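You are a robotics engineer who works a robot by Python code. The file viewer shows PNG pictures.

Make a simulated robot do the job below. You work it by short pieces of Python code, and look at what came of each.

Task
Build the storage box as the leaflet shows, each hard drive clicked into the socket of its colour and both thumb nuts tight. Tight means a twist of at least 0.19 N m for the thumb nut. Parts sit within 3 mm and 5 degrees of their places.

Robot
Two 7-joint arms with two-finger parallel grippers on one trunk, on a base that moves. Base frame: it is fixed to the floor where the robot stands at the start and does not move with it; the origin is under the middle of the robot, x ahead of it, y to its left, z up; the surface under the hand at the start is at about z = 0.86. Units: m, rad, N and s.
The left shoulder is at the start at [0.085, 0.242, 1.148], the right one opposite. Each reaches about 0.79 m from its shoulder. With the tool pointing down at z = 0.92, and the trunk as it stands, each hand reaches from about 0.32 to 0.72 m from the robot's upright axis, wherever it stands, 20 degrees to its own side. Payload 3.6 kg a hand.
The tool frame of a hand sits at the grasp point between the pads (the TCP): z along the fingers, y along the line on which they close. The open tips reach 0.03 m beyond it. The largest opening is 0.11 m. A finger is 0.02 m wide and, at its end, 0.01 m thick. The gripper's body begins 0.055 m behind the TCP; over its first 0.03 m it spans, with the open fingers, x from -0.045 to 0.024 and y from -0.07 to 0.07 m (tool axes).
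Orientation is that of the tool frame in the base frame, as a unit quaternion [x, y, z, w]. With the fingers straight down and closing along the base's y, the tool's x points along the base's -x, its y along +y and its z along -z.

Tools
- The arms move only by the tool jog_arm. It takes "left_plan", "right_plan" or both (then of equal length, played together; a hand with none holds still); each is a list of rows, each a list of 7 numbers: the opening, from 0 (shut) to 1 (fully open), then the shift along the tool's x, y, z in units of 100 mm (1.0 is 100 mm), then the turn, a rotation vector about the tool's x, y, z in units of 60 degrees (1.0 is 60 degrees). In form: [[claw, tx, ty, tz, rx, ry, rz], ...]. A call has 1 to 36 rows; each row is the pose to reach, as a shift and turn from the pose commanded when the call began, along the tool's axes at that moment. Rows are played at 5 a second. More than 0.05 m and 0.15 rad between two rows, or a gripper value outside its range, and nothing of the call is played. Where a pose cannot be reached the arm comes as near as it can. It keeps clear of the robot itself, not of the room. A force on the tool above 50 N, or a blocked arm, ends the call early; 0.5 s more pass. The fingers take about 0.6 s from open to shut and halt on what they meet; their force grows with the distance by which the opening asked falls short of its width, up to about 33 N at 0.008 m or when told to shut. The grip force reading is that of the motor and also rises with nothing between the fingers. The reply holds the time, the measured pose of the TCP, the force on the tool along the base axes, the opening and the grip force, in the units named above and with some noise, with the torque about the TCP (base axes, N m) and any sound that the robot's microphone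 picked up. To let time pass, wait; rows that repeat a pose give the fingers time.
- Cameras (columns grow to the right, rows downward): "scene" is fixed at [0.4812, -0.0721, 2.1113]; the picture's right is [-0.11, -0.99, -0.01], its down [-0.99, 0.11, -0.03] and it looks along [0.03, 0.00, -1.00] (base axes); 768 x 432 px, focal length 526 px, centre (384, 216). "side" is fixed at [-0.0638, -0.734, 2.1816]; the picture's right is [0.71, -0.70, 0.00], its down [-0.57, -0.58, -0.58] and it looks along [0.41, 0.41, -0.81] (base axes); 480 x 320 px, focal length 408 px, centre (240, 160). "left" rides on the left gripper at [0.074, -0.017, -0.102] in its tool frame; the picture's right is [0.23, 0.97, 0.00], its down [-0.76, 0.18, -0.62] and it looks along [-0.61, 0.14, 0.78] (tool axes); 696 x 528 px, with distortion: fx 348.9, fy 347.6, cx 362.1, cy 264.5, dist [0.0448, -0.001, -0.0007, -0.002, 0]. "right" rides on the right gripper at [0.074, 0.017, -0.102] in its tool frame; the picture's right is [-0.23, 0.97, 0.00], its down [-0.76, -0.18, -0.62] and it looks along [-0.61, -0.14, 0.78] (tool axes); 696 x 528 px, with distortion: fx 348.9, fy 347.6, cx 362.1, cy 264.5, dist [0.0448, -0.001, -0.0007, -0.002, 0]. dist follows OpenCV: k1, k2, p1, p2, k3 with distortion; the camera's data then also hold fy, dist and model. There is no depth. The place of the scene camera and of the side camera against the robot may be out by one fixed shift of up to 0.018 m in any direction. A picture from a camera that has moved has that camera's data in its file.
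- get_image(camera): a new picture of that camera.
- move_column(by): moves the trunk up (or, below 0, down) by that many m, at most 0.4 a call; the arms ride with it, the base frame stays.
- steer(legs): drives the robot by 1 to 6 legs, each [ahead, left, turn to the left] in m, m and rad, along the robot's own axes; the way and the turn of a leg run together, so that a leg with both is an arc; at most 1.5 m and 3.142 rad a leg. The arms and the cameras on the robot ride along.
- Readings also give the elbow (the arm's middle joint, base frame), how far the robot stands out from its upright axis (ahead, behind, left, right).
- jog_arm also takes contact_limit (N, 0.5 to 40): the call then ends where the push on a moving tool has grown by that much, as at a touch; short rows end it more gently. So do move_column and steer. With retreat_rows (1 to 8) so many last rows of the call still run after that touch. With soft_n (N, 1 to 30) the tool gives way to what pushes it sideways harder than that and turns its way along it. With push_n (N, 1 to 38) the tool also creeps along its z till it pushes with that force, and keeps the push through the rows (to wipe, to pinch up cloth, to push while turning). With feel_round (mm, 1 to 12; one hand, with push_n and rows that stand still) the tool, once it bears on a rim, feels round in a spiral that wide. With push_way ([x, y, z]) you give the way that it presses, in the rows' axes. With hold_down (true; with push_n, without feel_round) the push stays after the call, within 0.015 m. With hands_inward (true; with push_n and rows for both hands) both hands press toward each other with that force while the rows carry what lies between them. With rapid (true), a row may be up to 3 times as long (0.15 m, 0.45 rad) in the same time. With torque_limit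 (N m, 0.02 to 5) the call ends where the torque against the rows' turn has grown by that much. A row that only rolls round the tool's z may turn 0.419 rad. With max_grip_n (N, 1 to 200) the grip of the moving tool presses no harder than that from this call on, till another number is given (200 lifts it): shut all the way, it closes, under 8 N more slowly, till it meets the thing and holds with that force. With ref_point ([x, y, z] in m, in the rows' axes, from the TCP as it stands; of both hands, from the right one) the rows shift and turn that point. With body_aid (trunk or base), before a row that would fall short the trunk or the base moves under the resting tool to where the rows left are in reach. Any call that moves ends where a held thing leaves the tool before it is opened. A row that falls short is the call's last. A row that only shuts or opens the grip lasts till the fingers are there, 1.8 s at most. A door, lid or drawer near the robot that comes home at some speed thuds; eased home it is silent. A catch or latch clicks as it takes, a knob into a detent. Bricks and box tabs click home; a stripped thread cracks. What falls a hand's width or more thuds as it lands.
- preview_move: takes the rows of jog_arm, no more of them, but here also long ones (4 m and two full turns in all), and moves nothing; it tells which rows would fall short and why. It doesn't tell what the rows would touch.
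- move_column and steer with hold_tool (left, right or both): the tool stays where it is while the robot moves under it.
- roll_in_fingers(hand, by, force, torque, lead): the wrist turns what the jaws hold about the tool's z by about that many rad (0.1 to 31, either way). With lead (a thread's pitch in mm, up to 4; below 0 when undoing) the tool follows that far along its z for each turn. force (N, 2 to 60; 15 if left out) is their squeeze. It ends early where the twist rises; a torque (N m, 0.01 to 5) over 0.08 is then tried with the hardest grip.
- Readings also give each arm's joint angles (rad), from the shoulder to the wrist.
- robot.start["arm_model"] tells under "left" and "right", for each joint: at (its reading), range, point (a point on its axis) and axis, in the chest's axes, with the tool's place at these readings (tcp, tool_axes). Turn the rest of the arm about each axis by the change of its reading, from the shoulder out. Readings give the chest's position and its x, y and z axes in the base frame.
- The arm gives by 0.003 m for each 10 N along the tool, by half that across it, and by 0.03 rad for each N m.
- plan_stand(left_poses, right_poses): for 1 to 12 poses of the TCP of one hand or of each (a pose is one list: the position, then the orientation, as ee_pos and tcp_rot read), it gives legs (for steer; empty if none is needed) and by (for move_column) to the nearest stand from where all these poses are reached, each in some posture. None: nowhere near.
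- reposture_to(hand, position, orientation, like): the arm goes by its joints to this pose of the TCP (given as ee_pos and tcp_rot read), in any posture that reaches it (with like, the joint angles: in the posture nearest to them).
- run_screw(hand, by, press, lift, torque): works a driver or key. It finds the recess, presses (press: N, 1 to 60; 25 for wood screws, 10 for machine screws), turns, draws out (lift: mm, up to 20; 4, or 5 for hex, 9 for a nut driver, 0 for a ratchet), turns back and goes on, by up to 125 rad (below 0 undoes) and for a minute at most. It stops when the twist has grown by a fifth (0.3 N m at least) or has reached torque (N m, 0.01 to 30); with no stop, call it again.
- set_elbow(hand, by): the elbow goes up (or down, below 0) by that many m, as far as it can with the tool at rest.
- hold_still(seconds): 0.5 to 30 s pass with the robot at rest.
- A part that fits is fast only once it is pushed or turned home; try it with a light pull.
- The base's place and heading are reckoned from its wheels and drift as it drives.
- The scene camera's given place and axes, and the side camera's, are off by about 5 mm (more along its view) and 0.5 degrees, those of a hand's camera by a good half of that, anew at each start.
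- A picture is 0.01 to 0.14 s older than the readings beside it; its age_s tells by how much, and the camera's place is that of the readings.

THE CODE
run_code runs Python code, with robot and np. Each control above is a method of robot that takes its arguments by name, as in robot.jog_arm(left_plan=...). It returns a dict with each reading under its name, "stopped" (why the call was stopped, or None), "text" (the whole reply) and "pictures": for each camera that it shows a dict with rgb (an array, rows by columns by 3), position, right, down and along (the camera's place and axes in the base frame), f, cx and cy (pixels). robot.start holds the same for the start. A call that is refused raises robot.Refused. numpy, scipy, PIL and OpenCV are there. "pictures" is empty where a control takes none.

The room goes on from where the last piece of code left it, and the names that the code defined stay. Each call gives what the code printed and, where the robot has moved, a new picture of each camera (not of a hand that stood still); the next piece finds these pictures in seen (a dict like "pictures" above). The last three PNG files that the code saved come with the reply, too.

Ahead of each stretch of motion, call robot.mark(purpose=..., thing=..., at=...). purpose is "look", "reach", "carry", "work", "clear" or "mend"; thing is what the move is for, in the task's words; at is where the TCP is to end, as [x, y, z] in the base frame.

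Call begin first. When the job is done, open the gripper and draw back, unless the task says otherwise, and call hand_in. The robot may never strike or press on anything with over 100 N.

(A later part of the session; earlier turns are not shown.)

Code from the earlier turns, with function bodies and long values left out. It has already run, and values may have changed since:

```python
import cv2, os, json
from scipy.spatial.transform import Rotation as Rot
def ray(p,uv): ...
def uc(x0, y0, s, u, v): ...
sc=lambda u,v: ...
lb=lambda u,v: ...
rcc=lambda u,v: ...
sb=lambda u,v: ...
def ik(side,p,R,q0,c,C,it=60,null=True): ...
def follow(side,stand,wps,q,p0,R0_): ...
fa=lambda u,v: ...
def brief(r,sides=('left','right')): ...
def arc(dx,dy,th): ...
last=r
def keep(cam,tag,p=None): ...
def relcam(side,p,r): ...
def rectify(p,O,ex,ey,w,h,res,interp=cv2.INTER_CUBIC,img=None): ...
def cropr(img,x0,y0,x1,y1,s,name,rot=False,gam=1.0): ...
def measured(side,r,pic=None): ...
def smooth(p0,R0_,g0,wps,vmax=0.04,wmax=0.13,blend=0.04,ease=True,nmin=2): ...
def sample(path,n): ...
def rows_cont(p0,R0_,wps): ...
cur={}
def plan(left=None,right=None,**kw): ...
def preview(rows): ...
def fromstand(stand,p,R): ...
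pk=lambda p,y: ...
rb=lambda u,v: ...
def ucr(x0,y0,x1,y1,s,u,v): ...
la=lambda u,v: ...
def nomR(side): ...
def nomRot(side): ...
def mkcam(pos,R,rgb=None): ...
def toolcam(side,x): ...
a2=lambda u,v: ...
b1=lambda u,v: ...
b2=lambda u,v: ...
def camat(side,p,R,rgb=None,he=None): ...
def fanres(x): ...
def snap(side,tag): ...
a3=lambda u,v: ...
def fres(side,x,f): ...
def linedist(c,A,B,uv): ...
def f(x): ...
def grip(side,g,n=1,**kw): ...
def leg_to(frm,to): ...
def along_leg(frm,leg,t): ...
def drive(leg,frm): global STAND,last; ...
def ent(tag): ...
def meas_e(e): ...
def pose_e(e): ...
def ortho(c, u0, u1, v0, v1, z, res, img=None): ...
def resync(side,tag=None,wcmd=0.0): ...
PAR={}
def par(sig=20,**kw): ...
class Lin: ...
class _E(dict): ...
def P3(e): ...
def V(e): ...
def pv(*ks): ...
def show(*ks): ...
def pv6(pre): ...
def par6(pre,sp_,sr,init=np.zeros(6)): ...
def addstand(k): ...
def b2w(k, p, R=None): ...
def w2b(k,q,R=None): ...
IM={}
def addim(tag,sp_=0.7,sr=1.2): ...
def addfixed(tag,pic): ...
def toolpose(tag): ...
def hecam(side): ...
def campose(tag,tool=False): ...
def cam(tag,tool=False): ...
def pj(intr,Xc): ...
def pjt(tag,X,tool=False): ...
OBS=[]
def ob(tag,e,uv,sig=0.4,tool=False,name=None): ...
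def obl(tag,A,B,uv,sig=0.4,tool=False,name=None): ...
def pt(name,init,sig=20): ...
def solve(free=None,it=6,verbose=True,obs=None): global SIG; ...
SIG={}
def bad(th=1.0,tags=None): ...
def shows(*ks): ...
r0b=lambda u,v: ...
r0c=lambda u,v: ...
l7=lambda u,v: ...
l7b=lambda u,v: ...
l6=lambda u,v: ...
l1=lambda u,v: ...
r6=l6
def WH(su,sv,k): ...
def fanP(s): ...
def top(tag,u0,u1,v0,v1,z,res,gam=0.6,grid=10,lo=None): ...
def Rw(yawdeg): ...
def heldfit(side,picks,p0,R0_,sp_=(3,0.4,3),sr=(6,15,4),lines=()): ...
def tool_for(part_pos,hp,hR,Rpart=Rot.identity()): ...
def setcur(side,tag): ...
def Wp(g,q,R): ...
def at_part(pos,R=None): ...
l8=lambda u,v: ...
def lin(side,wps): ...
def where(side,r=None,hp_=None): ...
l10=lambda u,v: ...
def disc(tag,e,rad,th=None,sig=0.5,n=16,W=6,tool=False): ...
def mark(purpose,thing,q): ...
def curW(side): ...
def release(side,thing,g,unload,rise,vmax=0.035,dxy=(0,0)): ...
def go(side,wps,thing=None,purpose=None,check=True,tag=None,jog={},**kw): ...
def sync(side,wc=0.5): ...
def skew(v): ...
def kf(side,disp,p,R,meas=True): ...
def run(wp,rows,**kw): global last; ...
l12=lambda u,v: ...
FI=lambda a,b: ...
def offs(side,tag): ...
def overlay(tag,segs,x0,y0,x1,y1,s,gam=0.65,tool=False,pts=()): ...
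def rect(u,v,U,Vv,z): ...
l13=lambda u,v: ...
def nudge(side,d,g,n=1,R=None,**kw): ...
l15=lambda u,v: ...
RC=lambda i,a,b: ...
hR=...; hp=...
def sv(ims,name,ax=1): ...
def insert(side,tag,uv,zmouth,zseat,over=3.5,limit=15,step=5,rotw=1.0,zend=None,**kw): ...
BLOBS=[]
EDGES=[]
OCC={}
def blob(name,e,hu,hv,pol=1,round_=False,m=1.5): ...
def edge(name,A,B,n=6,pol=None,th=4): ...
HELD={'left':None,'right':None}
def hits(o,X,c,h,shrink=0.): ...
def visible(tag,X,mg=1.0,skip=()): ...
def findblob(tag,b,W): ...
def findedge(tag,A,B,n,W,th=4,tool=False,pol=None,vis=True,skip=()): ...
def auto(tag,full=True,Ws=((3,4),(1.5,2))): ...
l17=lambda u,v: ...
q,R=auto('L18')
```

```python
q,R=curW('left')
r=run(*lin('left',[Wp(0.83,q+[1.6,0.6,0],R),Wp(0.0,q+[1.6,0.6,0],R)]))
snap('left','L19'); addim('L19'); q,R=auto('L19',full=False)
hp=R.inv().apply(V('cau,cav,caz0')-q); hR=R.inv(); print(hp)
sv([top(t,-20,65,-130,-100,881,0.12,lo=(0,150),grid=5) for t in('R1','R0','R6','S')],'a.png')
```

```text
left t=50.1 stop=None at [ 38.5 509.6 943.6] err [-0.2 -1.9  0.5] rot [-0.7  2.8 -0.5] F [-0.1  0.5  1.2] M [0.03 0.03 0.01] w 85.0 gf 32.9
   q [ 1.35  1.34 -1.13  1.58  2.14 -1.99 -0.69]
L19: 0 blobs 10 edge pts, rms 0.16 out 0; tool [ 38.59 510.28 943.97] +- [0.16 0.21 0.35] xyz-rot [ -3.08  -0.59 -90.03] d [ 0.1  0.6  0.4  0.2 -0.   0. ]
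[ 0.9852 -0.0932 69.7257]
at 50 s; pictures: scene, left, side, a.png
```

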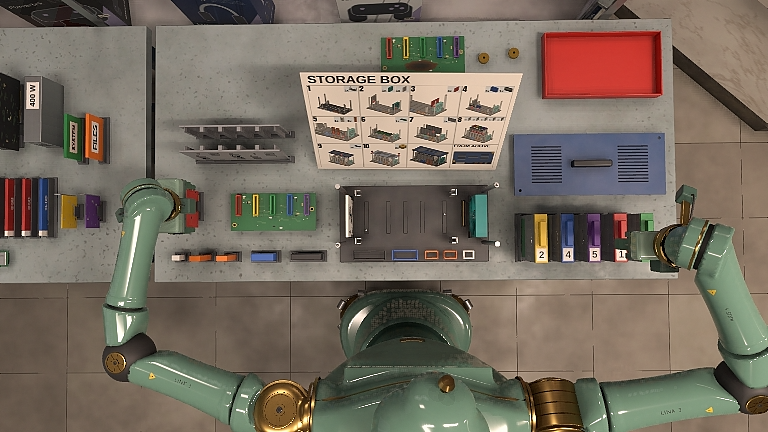

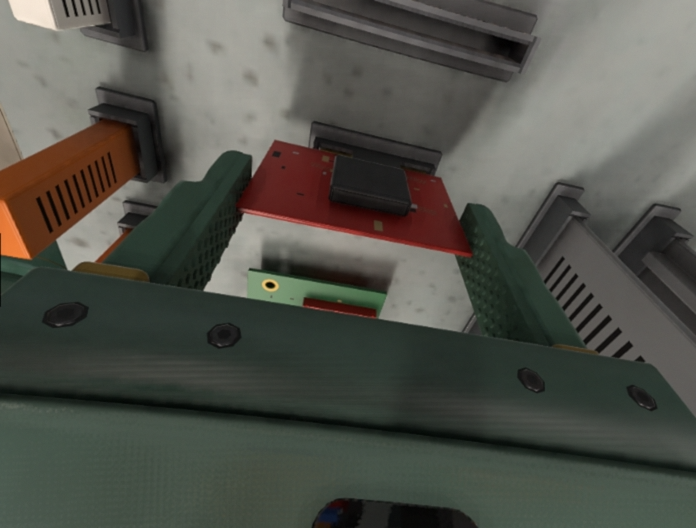

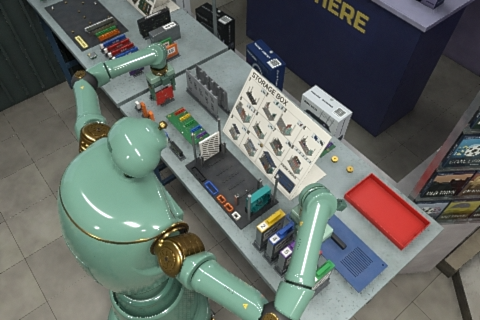

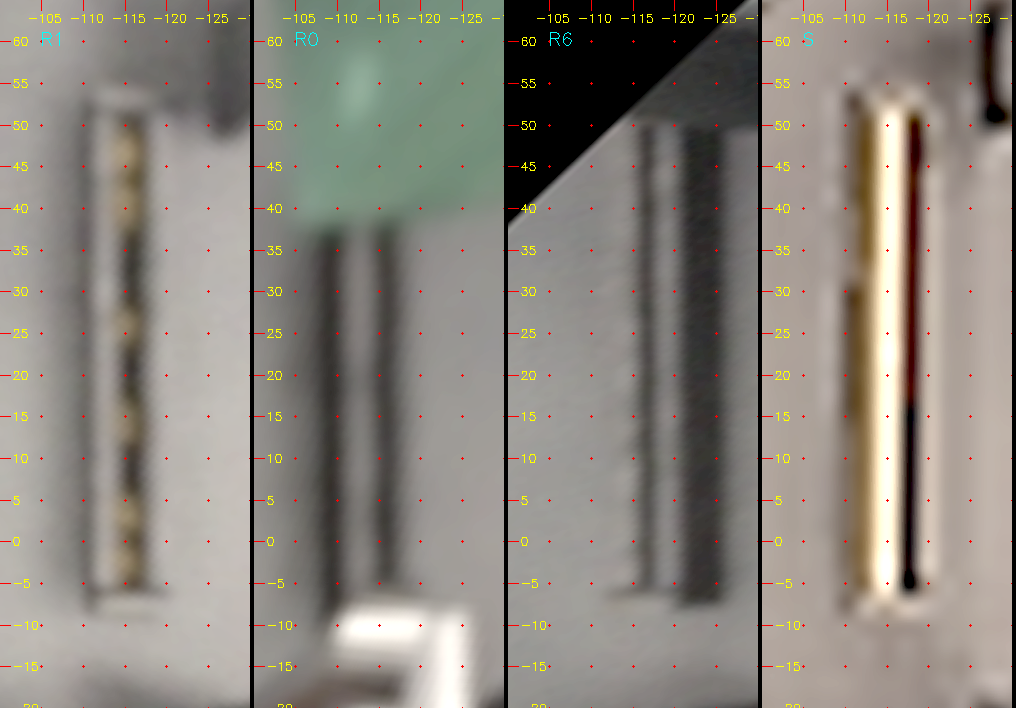

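```python
EDGES[:]=[e for e in EDGES if e['name']!='card']; OCC.pop('card')
HELD['left']=(hp,hR,[((0,0,33),(42.7,1,33)),((7.4,0,-6),(27,1,6)),((4,4,30),(16,4,16))])
q,R=curW('left'); mark('carry','red card',[15,-116.5,954])
r=go('left',[(0,q+[0,0,40],R),(0,[30,440,1100],-90),(0,[15,100,1100],-90),(0,[15.3,-112,1075],-90),(0,[15.3,-116.7,1005],-90),(0,[15.3,-116.7,969],-90)],tag='L20',blend=[0.025,0.06,0.06,0.05,0.015])
q,R=auto('L20'); print('part',q+R.apply(hp),(R*hR).as_rotvec()*1000,curW('left')[0])
sv([overlay('L20',[],180,40,560,280,3.9,gam=0.55,pts=[b['e'] for b in BLOBS])],'a.png')
```

```text
rows 23
left t=55.7 stop=None at [  16.3 -116.7  966.9] err [ 1.   0.  -2.1] rot [-0.7  2.9 -0.8] F [-0.   0.3 -0.1] M [ 0.    0.   -0.02] w 84.9 gf 32.8
   q [ 1.75 -0.17 -1.54  1.3   2.2  -1.96  0.54]
L20: 5 blobs 3 edge pts, rms 0.17 out 0; tool [  16.6  -117.05  966.4 ] +- [0.1 0.1 0.2] xyz-rot [ -3.09  -0.58 -90.05] d [ 0.2 -0.3 -0.5  0.2  0.2 -0. ]
part [  16.291  -116.1006  896.6737] [ 0.0063  0.0081 -0.3012] [  15.5882 -116.7456  968.414 ]
Traceback (most recent call last):
  File "code50", line 7, in <module>
    sv([overlay('L20',[],180,40,560,280,3.9,gam=0.55,pts=[b['e'] for b in BLOBS])],'a.png')
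        ~~~~~~~^^^^^^^^^^^^^^^^^^^^^^^^^^^^^^^^^^^^^^^^^^^^^^^^^^^^^^^^^^^^^^^^^^
  File "code40", line 15, in overlay
    p=(pjt(tag,g(e),tool)[0]-[x0,y0]+0.5)*s-0.5; cv2.drawMarker(im,(int(round(p[0])),int(round(p[1]))),(255,0,0),cv2.MARKER_CROSS,9,1)
                                                 ~~~~~~~~~~~~~~^^^^^^^^^^^^^^^^^^^^^^^^^^^^^^^^^^^^^^^^^^^^^^^^^^^^^^^^^^^^^^^^^^^^^^^
cv2.error: OpenCV(4.12.0) :-1: error: (-5:Bad argument) in function 'drawMarker'
> Overload resolution failed:
>  - Can't parse 'position'. Sequence item with index 0 has a wrong type
>  - Can't parse 'position'. Sequence item with index 0 has a wrong type
at 56 s; pictures: scene, left, side
```

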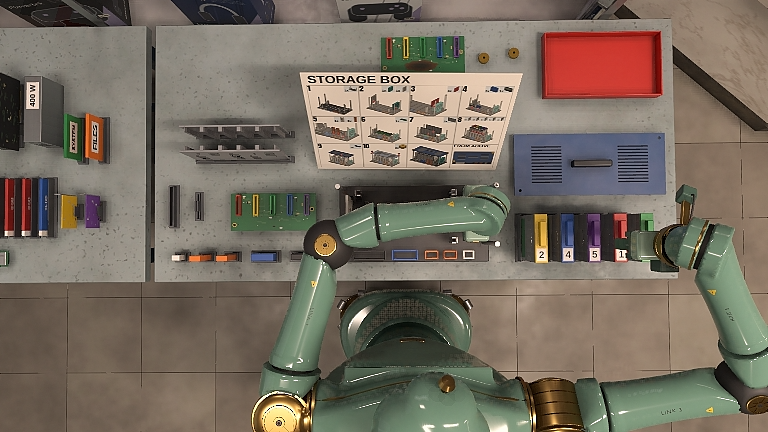

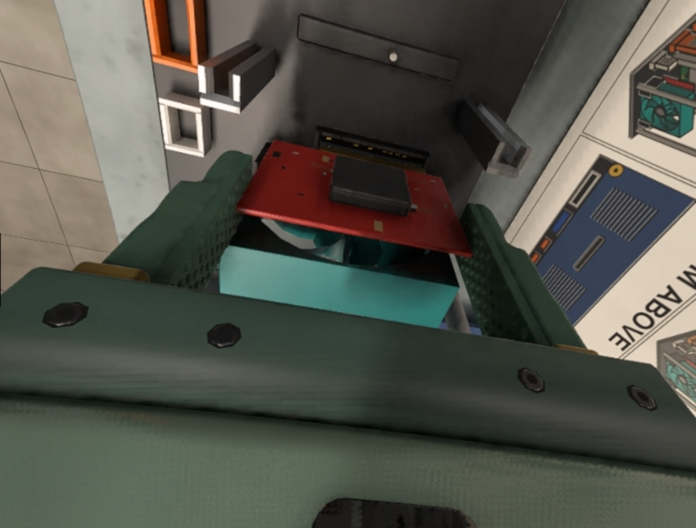

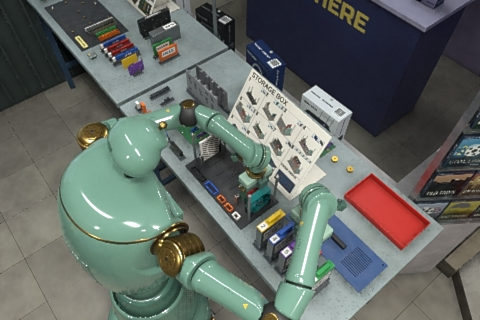

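```python
_ov=overlay
def overlay(tag,segs,x0,y0,x1,y1,s,gam=0.65,tool=False,pts=()):
    g=lambda e:V(e) if isinstance(e,str) else np.array(e,float)
    o,Rc=campose(tag,tool); ok=lambda e:(lambda X:X[2]>5 and np.hypot(X[0],X[1])/X[2]<2.5)(Rc.inv().apply(g(e)-o))
    return _ov(tag,[s_ for s_ in segs if ok(s_[0]) and ok(s_[1])],x0,y0,x1,y1,s,gam,tool,[e for e in pts if ok(e)])
sv([overlay('L20',[],300,110,450,190,10,gam=0.45)],'a.png')
cropr(IM['L20']['rgb'],600,40,696,160,7,'b.png',False,0.8)
print(np.abs(seen['left']['rgb'].astype(float)-IM['L20']['rgb']).mean(),seen['left']['position']-ent('L20')['p']['position'])
```

```text
6.554094283350749 [0. 0. 0.]
at 56 s; pictures: a.png, b.png
```

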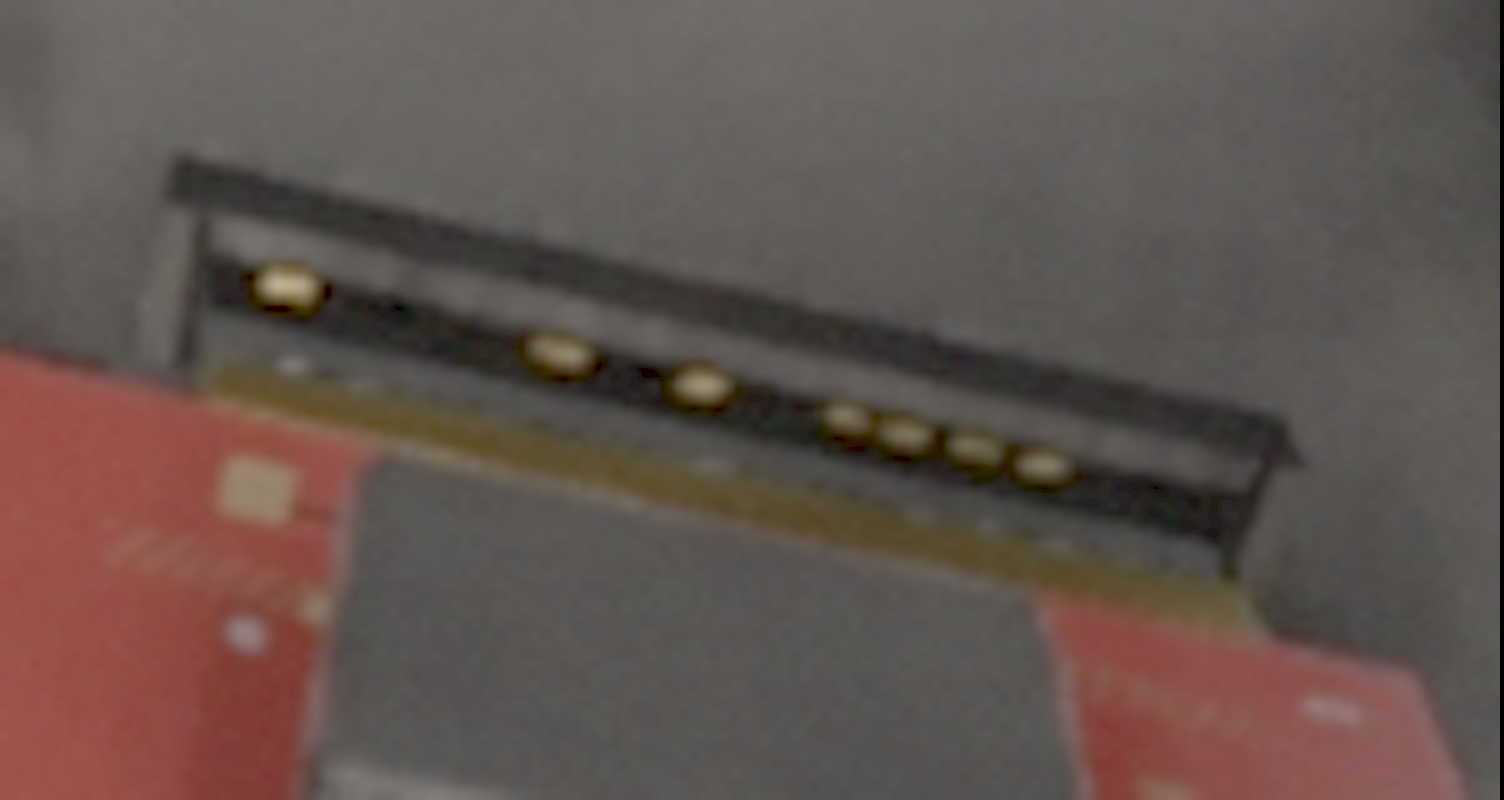

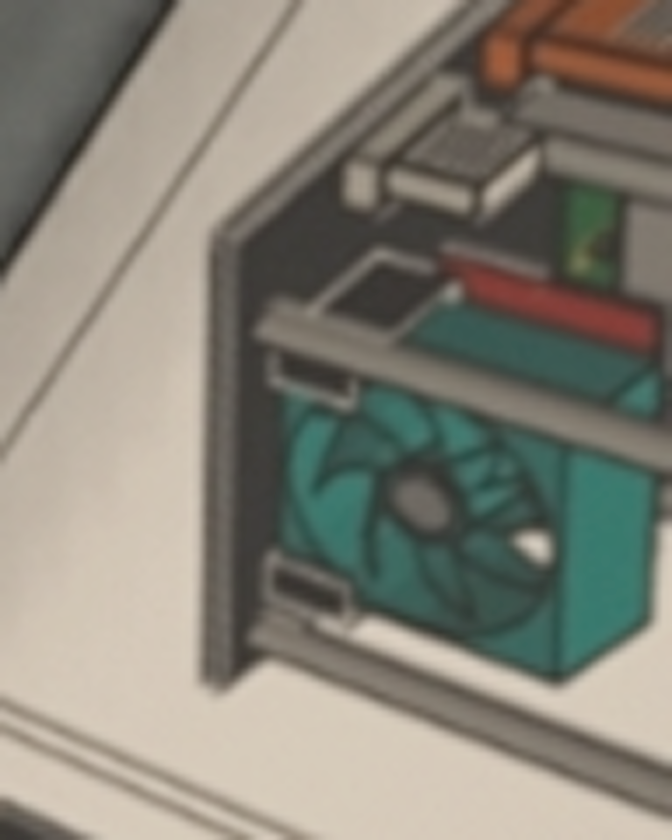

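```python
l20=lambda u,v:uc(300,110,10,u,v)
def onplane(tag,uv,ax,val,tool=False):
    c=cam(tag,tool); v=ray(c,uv)[0]; return c['position']+v*(val-c['position'][ax])/v[ax]
q,R=toolpose('L20'); pc=q+R.apply(hp); print('card',pc)
for uv in[(208,368),(1240,585),(1270,635),(1415,675)]: print('tab',onplane('L20',l20(*uv),1,pc[1]+0.8).round(1))
for nm,uv in[('near cheek outer',(700,312)),('near cheek inner',(700,358)),('end1 inner',(187,300)),('end1 outer',(148,300)),('end2 inner',(1262,505)),('far cheek edge',(600,393))]: print(nm,onplane('L20',l20(*uv),2,881).round(1))
print('foot',onplane('L20',l20(700,272),2,872).round(1),onplane('L20',l20(178,155),2,872).round(1),onplane('L20',l20(1285,420),2,872).round(1))
```

```text
card [  16.291  -116.1006  896.6737]
tab [  -4.4 -115.3  892.1]
tab [  50.3 -115.3  889.6]
tab [  51.2 -115.3  895.4]
tab [  58.9 -115.3  896.5]
near cheek outer [  20.  -110.7  881. ]
near cheek inner [  20.5 -113.   881. ]
end1 inner [  -6.4 -116.3  881. ]
end1 outer [  -8.4 -116.7  881. ]
end2 inner [  52.3 -113.9  881. ]
far cheek edge [  15.8 -116.1  881. ]
foot [  20.3 -111.6  872. ] [  -8.4 -112.   872. ] [  54.3 -112.1  872. ]
at 56 s; pictures: none, as the robot has not moved
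```

```python
_ins=insert
def insert(side,tag,uv,zmouth,zseat,over=3.5,limit=15,step=5,rotw=1.0,zend=None,ow=1.0,**kw):
    q,R=toolpose(tag); qc,Rc=curW(side)
    dR=Rot.from_rotvec((hR.inv()*R.inv()).as_rotvec()*rotw); Rn=dR*R; Rcn=dR*Rc
    z0=(q+R.apply(hp))[2]; zs=[max(min(z0-1,zmouth+3),zmouth+1.5),zmouth]
    if z0>zmouth+9: zs=list(np.arange(z0-5,zs[0]+2,-5))+zs
    z=zmouth; stop=zseat-over if zend is None else zend
    while z>stop+0.01:
        z=max(stop,z-(2.5 if z>zmouth-4 else step if z>zseat+step+1.5 else 1.75)); zs.append(z)
    zs.append(z)
    w=[Wp(cur[side]['g'],np.array([uv[0],uv[1],z])-Rn.apply(hp)+(qc-q)*[ow,ow,0.5],Rcn) for z in zs]
    print('part now',(q+R.apply(hp)).round(1),'cmd-act',(qc-q).round(1),'turn',(dR.as_rotvec()*1000).round(1),'rows',len(w))
    r=run(*lin(side,w),contact_limit=limit,**kw); return r
def look(side,tag,full=False):
    snap(side,tag); addim(tag); q,R=auto(tag,full=full); print('  part',(q+R.apply(hp)).round(2),((R*hR).as_rotvec()*1000).round(1),'cmd',curW(side)[0].round(1)); return q,R
mark('work','red card',[15.7,-116.5,951])
r=insert('left','L20',(15.8,-115.6),889,881,ow=0.8)
look('left','L21')
sv([overlay('L21',[],280,100,470,200,8,gam=0.45)],'a.png')
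```

```text
part now [  16.3 -116.1  896.7] cmd-act [-1.   0.3  2. ] turn [-0.  -0.   0.3] rows 9
left t=57.7 stop=None at [  15.  -116.2  953.6] err [-0.3  0.1  5.4] rot [ 2.2 -7.9 -1.1] F [ 4.1  0.1 11.2] M [ 0.1  -0.19 -0.02] w 84.9 gf 32.7
   q [ 1.72 -0.16 -1.55  1.31  2.16 -1.93  0.54]
  >> ['heard: snap']
L21: 4 blobs 2 edge pts, rms 0.32 out 0; tool [  15.23 -116.38  952.7 ] +- [0.11 0.12 0.25] xyz-rot [  7.33   2.54 -90.03] d [ 0.3 -0.1 -0.9 -0.2  0.2 -0. ]
  part [  15.65 -115.22  882.98] [  3.1 -10.4  -0. ] cmd [  15.3 -116.3  948.2]
at 58 s; pictures: scene, left, side, a.png
```

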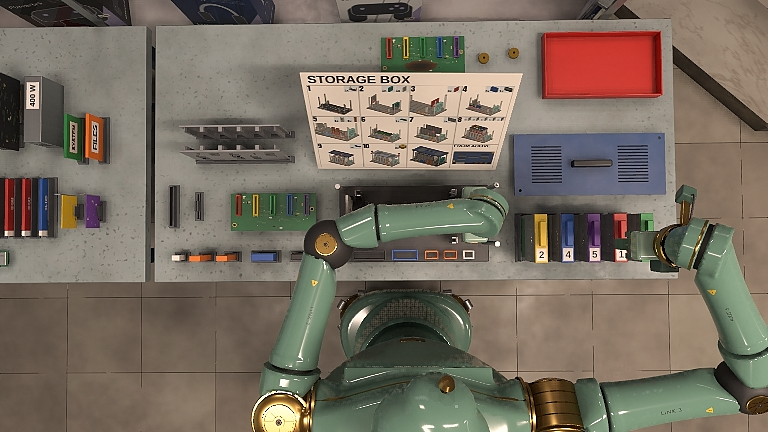

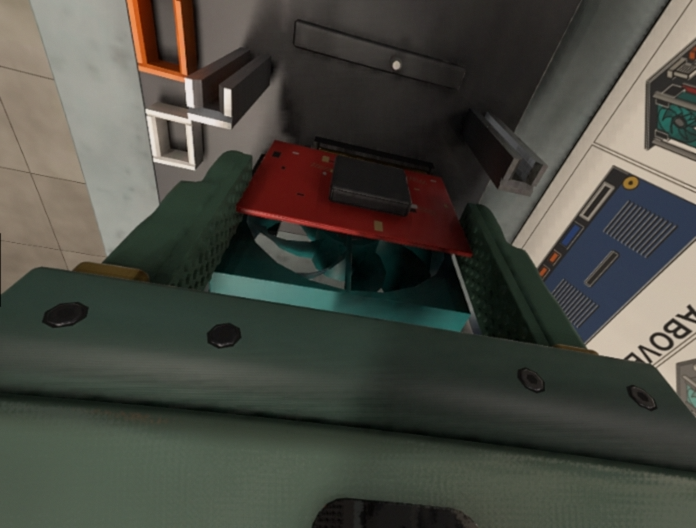

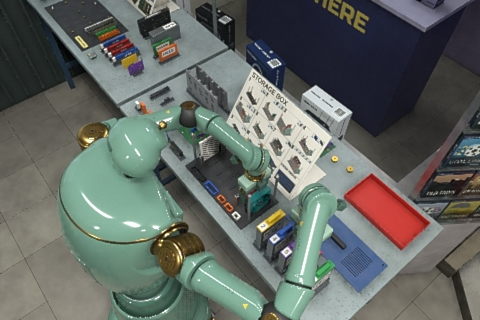

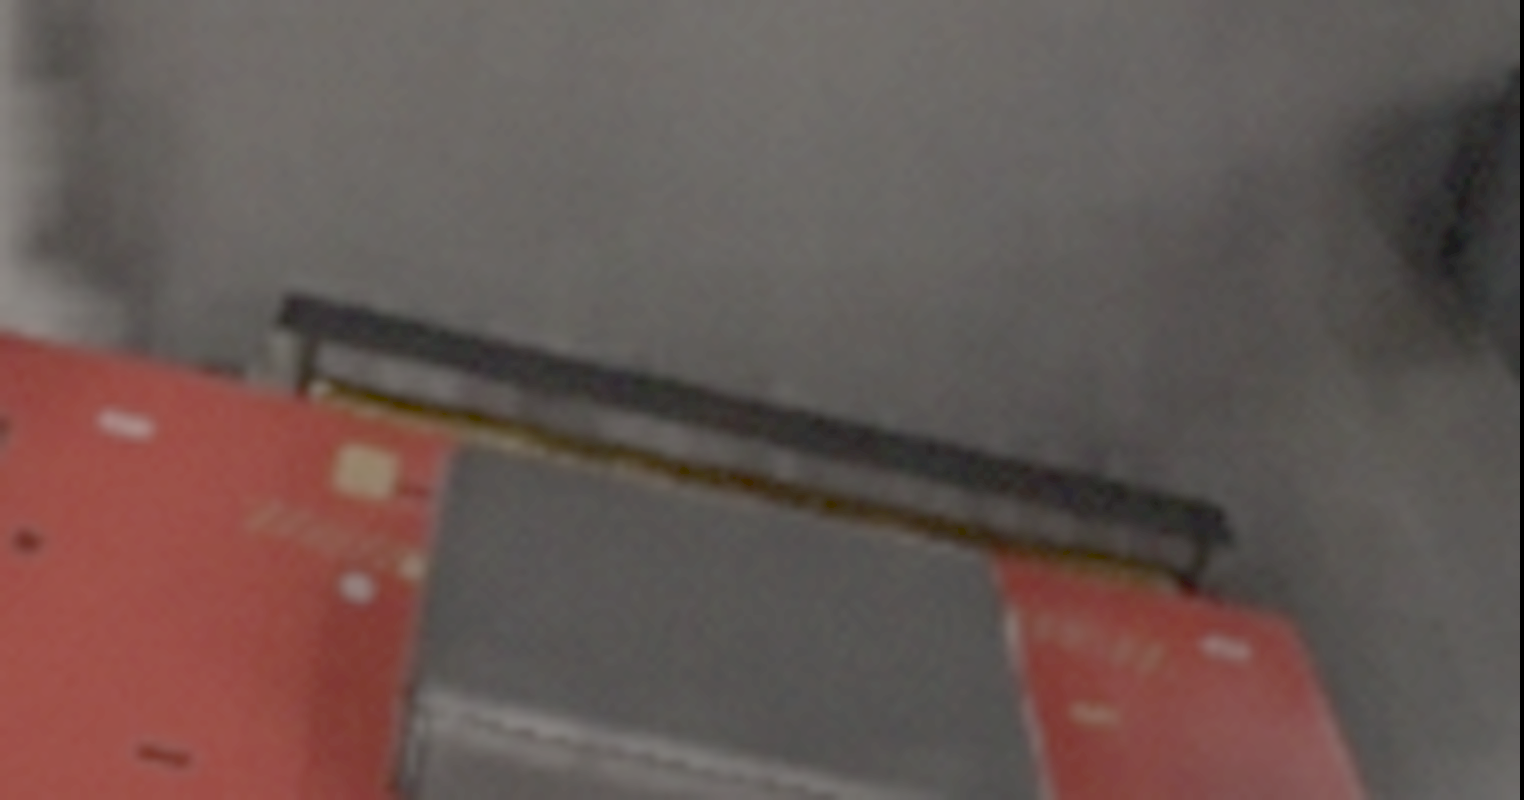

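```python
r=release('left','red card',0.87,4,60); HELD['left']=None
OCC['card']=(np.array([15.6,-115.6,916.]),np.array([42.7,1,33.]))
r=go('left',[(0.7,[10,-100,1098],-90),(0.3,[-40,200,1098],-90),(0.3,[-73,352,1050],-90),(0.3,[-73,352,965],-90)],'battery','reach',tag='L22',blend=[0.04,0.06,0.05])
q,R=auto('L22'); print(curW('left')[0],last['left_elbow'])
sv([overlay('L22',[],200,20,520,300,4.2)],'a.png')
```

```text
left t=59.5 stop=None at [  13.3 -117.2 1012.1] err [-2.  -0.9 -0.1] rot [ 2.3  0.6 -1.6] F [ 0.2  0.4 -0.4] M [-0.03 -0.01 -0.01] w 96.0 gf 0.1
   q [ 1.85 -0.17 -1.51  1.29  2.33 -2.01  0.57]
rows 18
left t=63.5 stop=None at [-74.2 352.6 966.8] err [-1.2  0.6  1.8] rot [ 3.4  0.5 -0.2] F [-0.5  0.2  0.4] M [ 0.02  0.02 -0.02] w 33.0 gf 0.1
   q [ 1.62  1.46 -1.41  2.34  2.23 -1.96 -0.05]
L22: 2 blobs 12 edge pts, rms 0.27 out 0; tool [-74.21 352.39 966.64] +- [0.24 0.16 0.38] xyz-rot [ -0.6    3.14 -89.98] d [ 0.1 -0.2 -0.2 -0.3  0.   0.5]
[-73.2201 352.0595 965.3641] [0.2913, 0.4448, 1.1469]
at 63 s; pictures: scene, left, side, a.png
```

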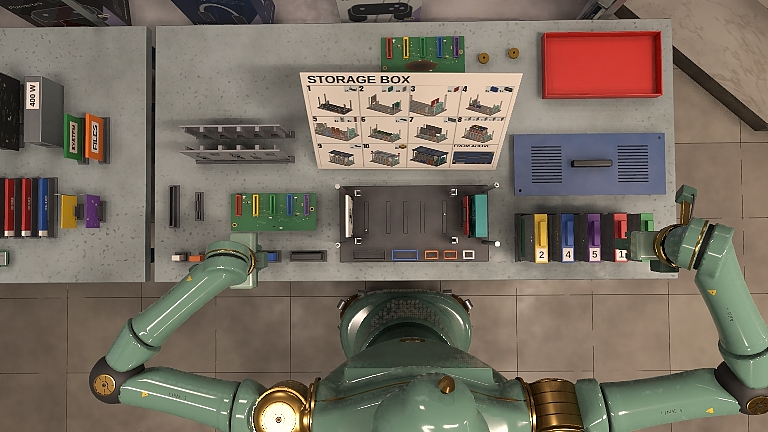

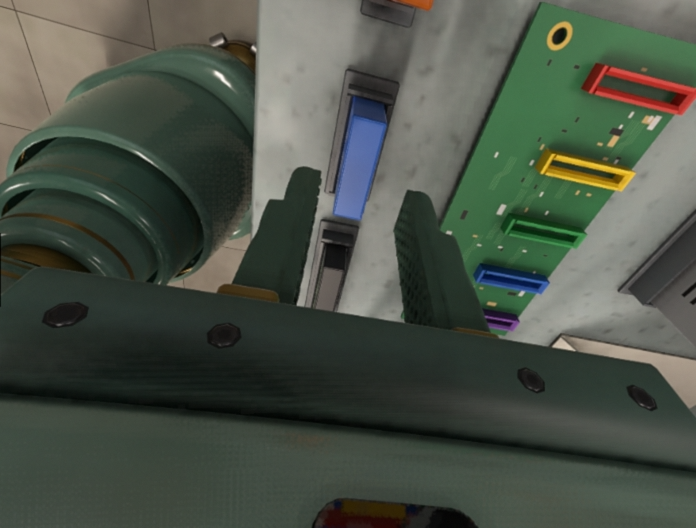

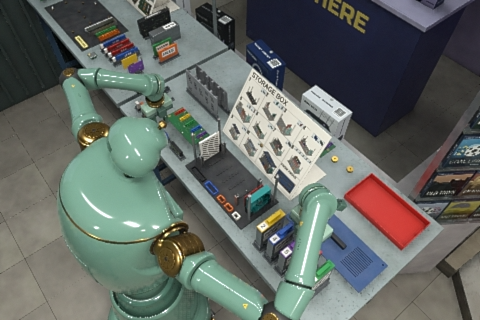

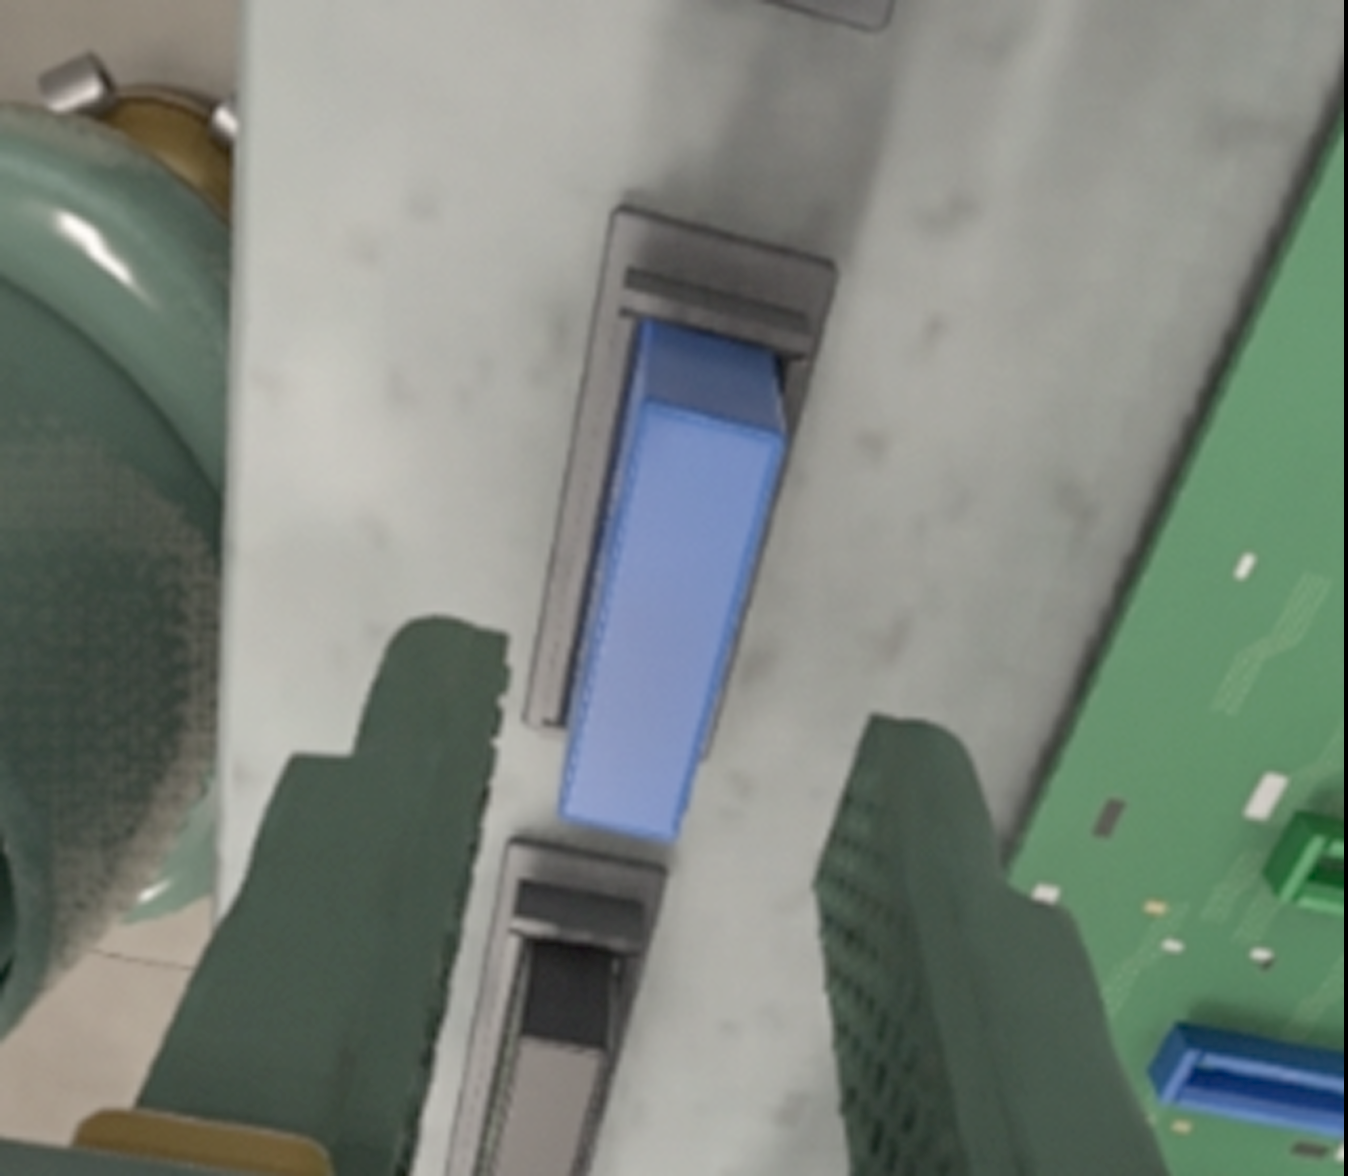

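```python
l22=lambda u,v:uc(200,20,4.2,u,v)
def boxpar(n,u,v,U,Vv,z): par(**{n+'u':u,n+'v':v,n+'U':U,n+'V':Vv,n+'z':z})
def C(n,a,b,z=None): return f"{n}u+{a}*{n}U,{n}v+{b}*{n}V,{z or n+'z'}"
def toprect(n,z=None): return rect(n+'u',n+'v',n+'U',n+'V',z or n+'z')
boxpar('ba',-74,352,7,26,904); boxpar('di',-74,252,6,35,900); boxpar('o1',-74,445,7,12,945); boxpar('o2',-74,505,7,12,945); boxpar('wh',-74,560,5,8,912)
for (a,b),uv in {(-1,1):(644,401),(1,1):(786,433),(-1,-1):(558,819),(1,-1):(678,842)}.items(): ob('L22',C('ba',a,b),l22(*uv))
ob('L0',C('ba',1,1),lb(762,443),0.5); ob('L0',C('ba',1,-1),lb(575,386),0.5); ob('R0',C('ba',1,1),rcc(945,229),0.6); ob('R0',C('ba',1,-1),rcc(692,266),0.6); ob('R0',C('ba',-1,1),rcc(977,147),0.6); ob('R0',C('ba',-1,-1),rcc(709,178),0.6)
ob('L22',C('di',-1,1),l22(520,1036),0.5); ob('L22',C('di',1,1),l22(603,1049),0.5)
ob('L0',C('di',1,1),lb(427,322),0.5); ob('L0',C('di',1,-1),lb(138,222),0.5); ob('R0',C('di',1,1),rcc(492,285),0.6); ob('R0',C('di',1,-1),rcc(182,329),0.6); ob('L0',C('di',-1,-1),lb(138,174),0.6); ob('L0',C('di',-1,1),lb(439,272),0.6)
for (a,b),uv in {(1,-1):(916,563),(1,1):(1003,588),(-1,1):(1018,549),(-1,-1):(927,525)}.items(): ob('L0',C('o1',a,b),lb(*uv),0.5)
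for (a,b),uv in {(1,-1):(1128,626),(1,1):(1209,651),(-1,1):(1226,616),(-1,-1):(1142,590)}.items(): ob('L0',C('o2',a,b),lb(*uv),0.5)
ob('L17',C('o2',1,1),l17(47,388),0.5); ob('L17',C('o2',1,-1),l17(73,526),0.5); ob('L17',C('wh',1,-1),l17(131,52),0.5); ob('L17',C('wh',-1,-1),l17(50,30),0.6)
ob('L18',C('wh',1,-1),(57.5,32),0.7); ob('L18',C('wh',-1,-1),(18,21.5),0.7); ob('S','whu_,whv_,whz'.replace('whu_','wtu').replace('whv_','wtv') if False else C('o1',0,0),sb(408,742),0.8)
```

```text
at 63 s; pictures: none, as the robot has not moved
```

```python
OBS[:]=[o for o in OBS if not any('whU' in x.d for x in o['P'])]
for k in('whU','whV','whz'): PAR.pop(k)
par(whu=54,whv=112)
boxpar('wt',-74,560,5,8,912)
ob('L17',C('wt',1,-1),l17(131,52),0.5); ob('L17',C('wt',-1,-1),l17(50,30),0.6); ob('L18',C('wt',1,-1),(57.5,32),0.7); ob('L18',C('wt',-1,-1),(18,21.5),0.7)
ob('S',C('wt',0,0),sb(178,738),0.8); ob('S',C('o2',0,0),sb(274,741),0.8)
boxpar('sb',-73,23,11,30,882); boxpar('sd',-73,107,10,39,882); boxpar('s1',-73,-40,11,16,882); boxpar('s2',-73,-84,11,16,882); boxpar('sw',-73,-126,9,12,882)
ob('L7',C('sb',-1,1),l7b(1165,88),0.6); ob('L7',C('sb',1,1),l7b(1040,272),0.6); ob('L7',C('sb',1,-1),l7b(700,184),0.7)
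ob('R0',C('sb',-1,-1),r0b(981,257),0.6); ob('R0',C('sb',1,-1),r0b(1020,404),0.6); ob('R0',C('sb',-1,1),r0c(190,177),0.6); ob('R0',C('sb',1,1),r0c(211,305),0.6)
ob('L8',C('sb',1,-1),l8(1372,126),0.6)
ob('R0',C('s1',-1,-1),r0b(704,297),0.6); ob('R0',C('s1',1,-1),r0b(747,423),0.6); ob('R0',C('s1',1,1),r0b(921,404),0.6)
ob('L7',C('s1',1,1),l7b(599,135),0.5); ob('L7',C('s1',1,-1),l7b(414,82),0.6); ob('L8',C('s1',1,1),l8(1278,80),0.5); ob('L8',C('s1',1,-1),l8(1105,39),0.6); ob('L10',C('s1',1,1),l10(1396,90),0.5); ob('L10',C('s1',1,-1),l10(1232,49),0.6)
ob('R0',C('s2',-1,-1),r0b(461,330),0.6); ob('R0',C('s2',1,-1),r0b(508,450),0.6); ob('R0',C('s2',1,1),r0b(681,431),0.6); ob('L7',C('s2',1,1),l7b(331,57),0.5); ob('L10',C('s2',1,1),l10(1161,26),0.5)
ob('R0',C('sw',-1,-1),r0b(232,355),0.6); ob('R0',C('sw',1,-1),r0b(287,473),0.6); ob('R0',C('sw',1,1),r0b(430,457),0.6); ob('R6',C('sw',1,1),r6(441,763),0.6); ob('R6',C('sw',-1,1),r6(497,838),0.6)
ob('R0',C('sd',-1,-1),r0c(263,172),0.9); ob('R0',C('sd',1,-1),r0c(285,288),0.9); ob('R0',C('sd',1,1),r0c(647,240),0.9); ob('L7',C('sd',1,-1),l7b(1132,289),0.6); ob('S',C('sd',0,0),sc(196,540),0.7)
solve(); bad(1.0,['L22','L0','R0','L7','L8','L10','L17','L18','R6'])
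for n in('ba','di','o1','o2','wt','sb','sd','s1','s2','sw'): shows(*[n+k for k in 'uvUVz'])
print(toolpose('L22')[0],curW('left')[0])
sv([overlay('L20',toprect('sw')+toprect('s2'),130,0,250,170,6),overlay('L21',toprect('sw')+toprect('s2'),120,0,240,180,6)],'a.png')
```

```text
n 764 cost 300.5 last step 0.005
[('L0', 'fx+1*fa,-1*(27.65000000000', np.float64(1.1)), ('L0', 'fx+-1*fa,1*(19.90000000000', np.float64(-1.4)), ('R0', '-PU,-PV,zp', np.float64(-1.3)), ('R0', 'uc+1*(whu+wck),vc+1*(whv-w', np.float64(1.1)), ('L10', 'uc+-1*whu,vc+-1*whv,zwh', np.float64(1.1)), ('L0', 'cau+caU,cav-caV,caz0', np.float64(1.1)), ('R0', 'bau+-1*baU,bav+-1*baV,baz', np.float64(2.2)), ('L0', 'diu+-1*diU,div+1*diV,diz', np.float64(-1.4)), ('L0', 'o2u+-1*o2U,o2v+-1*o2V,o2z', np.float64(1.4)), ('L17', 'o2u+1*o2U,o2v+-1*o2V,o2z', np.float64(1.1)), ('R0', 'sbu+-1*sbU,sbv+1*sbV,sbz', np.float64(1.4)), ('L8', 's1u+1*s1U,s1v+-1*s1V,s1z', np.float64(-2.3))]
bau=-74.87(0.33), bav=350.49(0.33), baU=7.69(0.09), baV=25.70(0.11), baz=904.68(0.78)
diu=-75.23(0.36), div=250.73(0.36), diU=6.24(0.16), diV=34.55(0.20), diz=900.25(0.85)
o1u=-74.75(1.65), o1v=429.88(1.11), o1U=5.41(0.28), o1V=11.97(0.30), o1z=948.41(3.61)
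o2u=-74.22(0.42), o2v=490.38(0.39), o2U=5.33(0.24), o2V=11.60(0.15), o2z=946.02(0.78)
wtu=-73.77(1.12), wtv=549.73(2.10), wtU=5.37(0.12), wtV=8.10(2.26), wtz=906.39(1.96)
sbu=-72.87(0.28), sbv=23.12(0.32), sbU=11.67(0.14), sbV=28.99(0.20), sbz=884.99(0.86)
sdu=-73.43(0.51), sdv=105.19(0.59), sdU=11.19(0.47), sdV=37.19(0.57), sdz=883.71(1.16)
s1u=-73.80(0.38), s1v=-39.58(0.28), s1U=10.54(0.31), s1V=14.89(0.13), s1z=886.35(0.86)
s2u=-73.38(0.39), s2v=-82.67(0.31), s2U=9.93(0.33), s2V=15.30(0.42), s2z=886.22(1.05)
swu=-73.29(0.40), swv=-126.29(0.42), swU=9.88(0.27), swV=12.61(0.43), swz=884.70(0.99)
[-74.0212 352.437  966.4301] [-73.1258 352.0464 965.3641]
at 63 s; pictures: a.png
```

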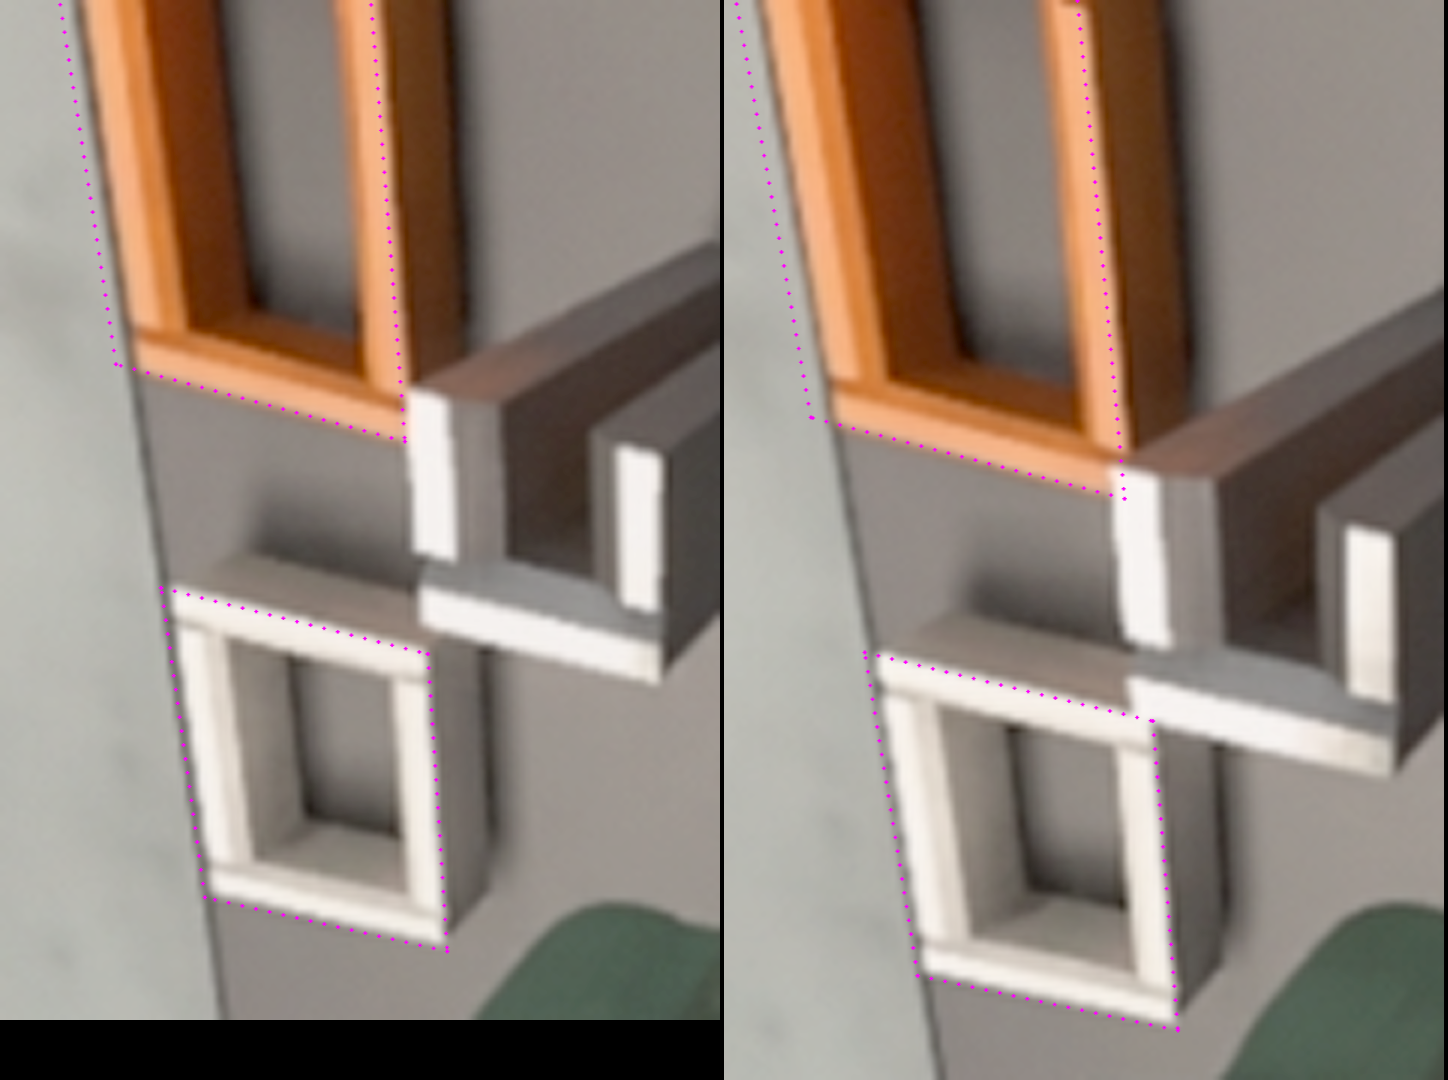

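```python
a20=lambda u,v:uc(130,0,6,u,v); a21=lambda u,v:uc(120,0,6,u-724,v)
for (a,b),uv in {(-1,1):(171,588),(1,1):(429,653),(-1,-1):(212,894),(1,-1):(447,945)}.items(): ob('L20',C('sw',a,b),a20(*uv),0.4)
for (a,b),uv in {(-1,1):(875,653),(1,1):(1152,719),(-1,-1):(924,972),(1,-1):(1176,1023)}.items(): ob('L21',C('sw',a,b),a21(*uv),0.4)
ob('L20',C('s2',-1,-1),a20(137,368),0.4); ob('L20',C('s2',1,-1),a20(405,441),0.5); ob('L21',C('s2',-1,-1),a21(832,419),0.4)
obl('L20',C('s2',1,-1),C('s2',1,1),a20(375,50)); obl('L20',C('s2',-1,-1),C('s2',-1,1),a20(81,30))
OBS[:]=[o for o in OBS if not(o['tag']=='R0' and o['name'] in(C('sw',-1,-1),C('s2',-1,-1),C('s1',-1,-1),C('ba',-1,-1)))]
solve(verbose=False)
for n in('sb','s1','s2','sw'): shows(*[n+k for k in 'uvUVz'])
def boxedges(n,name,z0):
    for A,B in toprect(n): edge(name,A,B,3 if np.linalg.norm(V(A)-V(B))<30 else 5)
    c=pv(n+'u',n+'v',n+'z'); OCC[name]=(np.array([c[0],c[1],(c[2]+z0)/2]),np.array([PAR[n+'U'][0],PAR[n+'V'][0],(c[2]-z0)/2]))
def dropm(name): 
    EDGES[:]=[e for e in EDGES if e['name']!=name]; BLOBS[:]=[b for b in BLOBS if b['name']!=name]; OCC.pop(name,None)
boxedges('ba','battery',863)
r=go('left',[(0.27,[-74.5,350.4,940],-90),(0.24,[-74.5,350.4,916.5],-90)],tag='L23',check=False,vmax=0.025,blend=0.012)
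q,R=auto('L23'); print(V('bau,bav,baz'),curW('left')[0])
sv([overlay('L23',toprect('ba'),270,60,470,300,3.5)],'a.png')
```

```text
sbu=-72.88(0.28), sbv=23.13(0.32), sbU=11.67(0.14), sbV=29.00(0.20), sbz=884.94(0.85)
s1u=-73.64(14.14), s1v=-39.46(0.32), s1U=10.36(14.14), s1V=14.89(0.13), s1z=886.10(0.90)
s2u=-72.77(0.29), s2v=-82.65(0.18), s2U=9.31(0.09), s2V=15.27(0.19), s2z=886.18(0.86)
swu=-73.09(0.30), swv=-126.16(0.24), swU=9.56(0.07), swV=12.43(0.08), swz=884.45(0.82)
rows 4
left t=64.7 stop=None at [-74.8 350.4 915.9] err [-0.3  0.  -0.6] rot [ 3.2  0.8 -0.8] F [-0.3  0.2  0.2] M [-0.    0.03  0.01] w 27.0 gf 0.0
   q [ 1.49  1.45 -1.46  2.33  2.   -1.79 -0.12]
L23: 2 blobs 22 edge pts, rms 0.40 out 1; tool [-74.77 350.68 915.64] +- [0.08 0.09 0.16] xyz-rot [ -1.21   2.92 -90.02] d [ 0.1  0.2 -0.3 -0.3  0.5  0.3]
[-74.8835 350.5662 904.8776] [-74.5604 350.4215 916.4493]
at 65 s; pictures: scene, left, side, a.png
```

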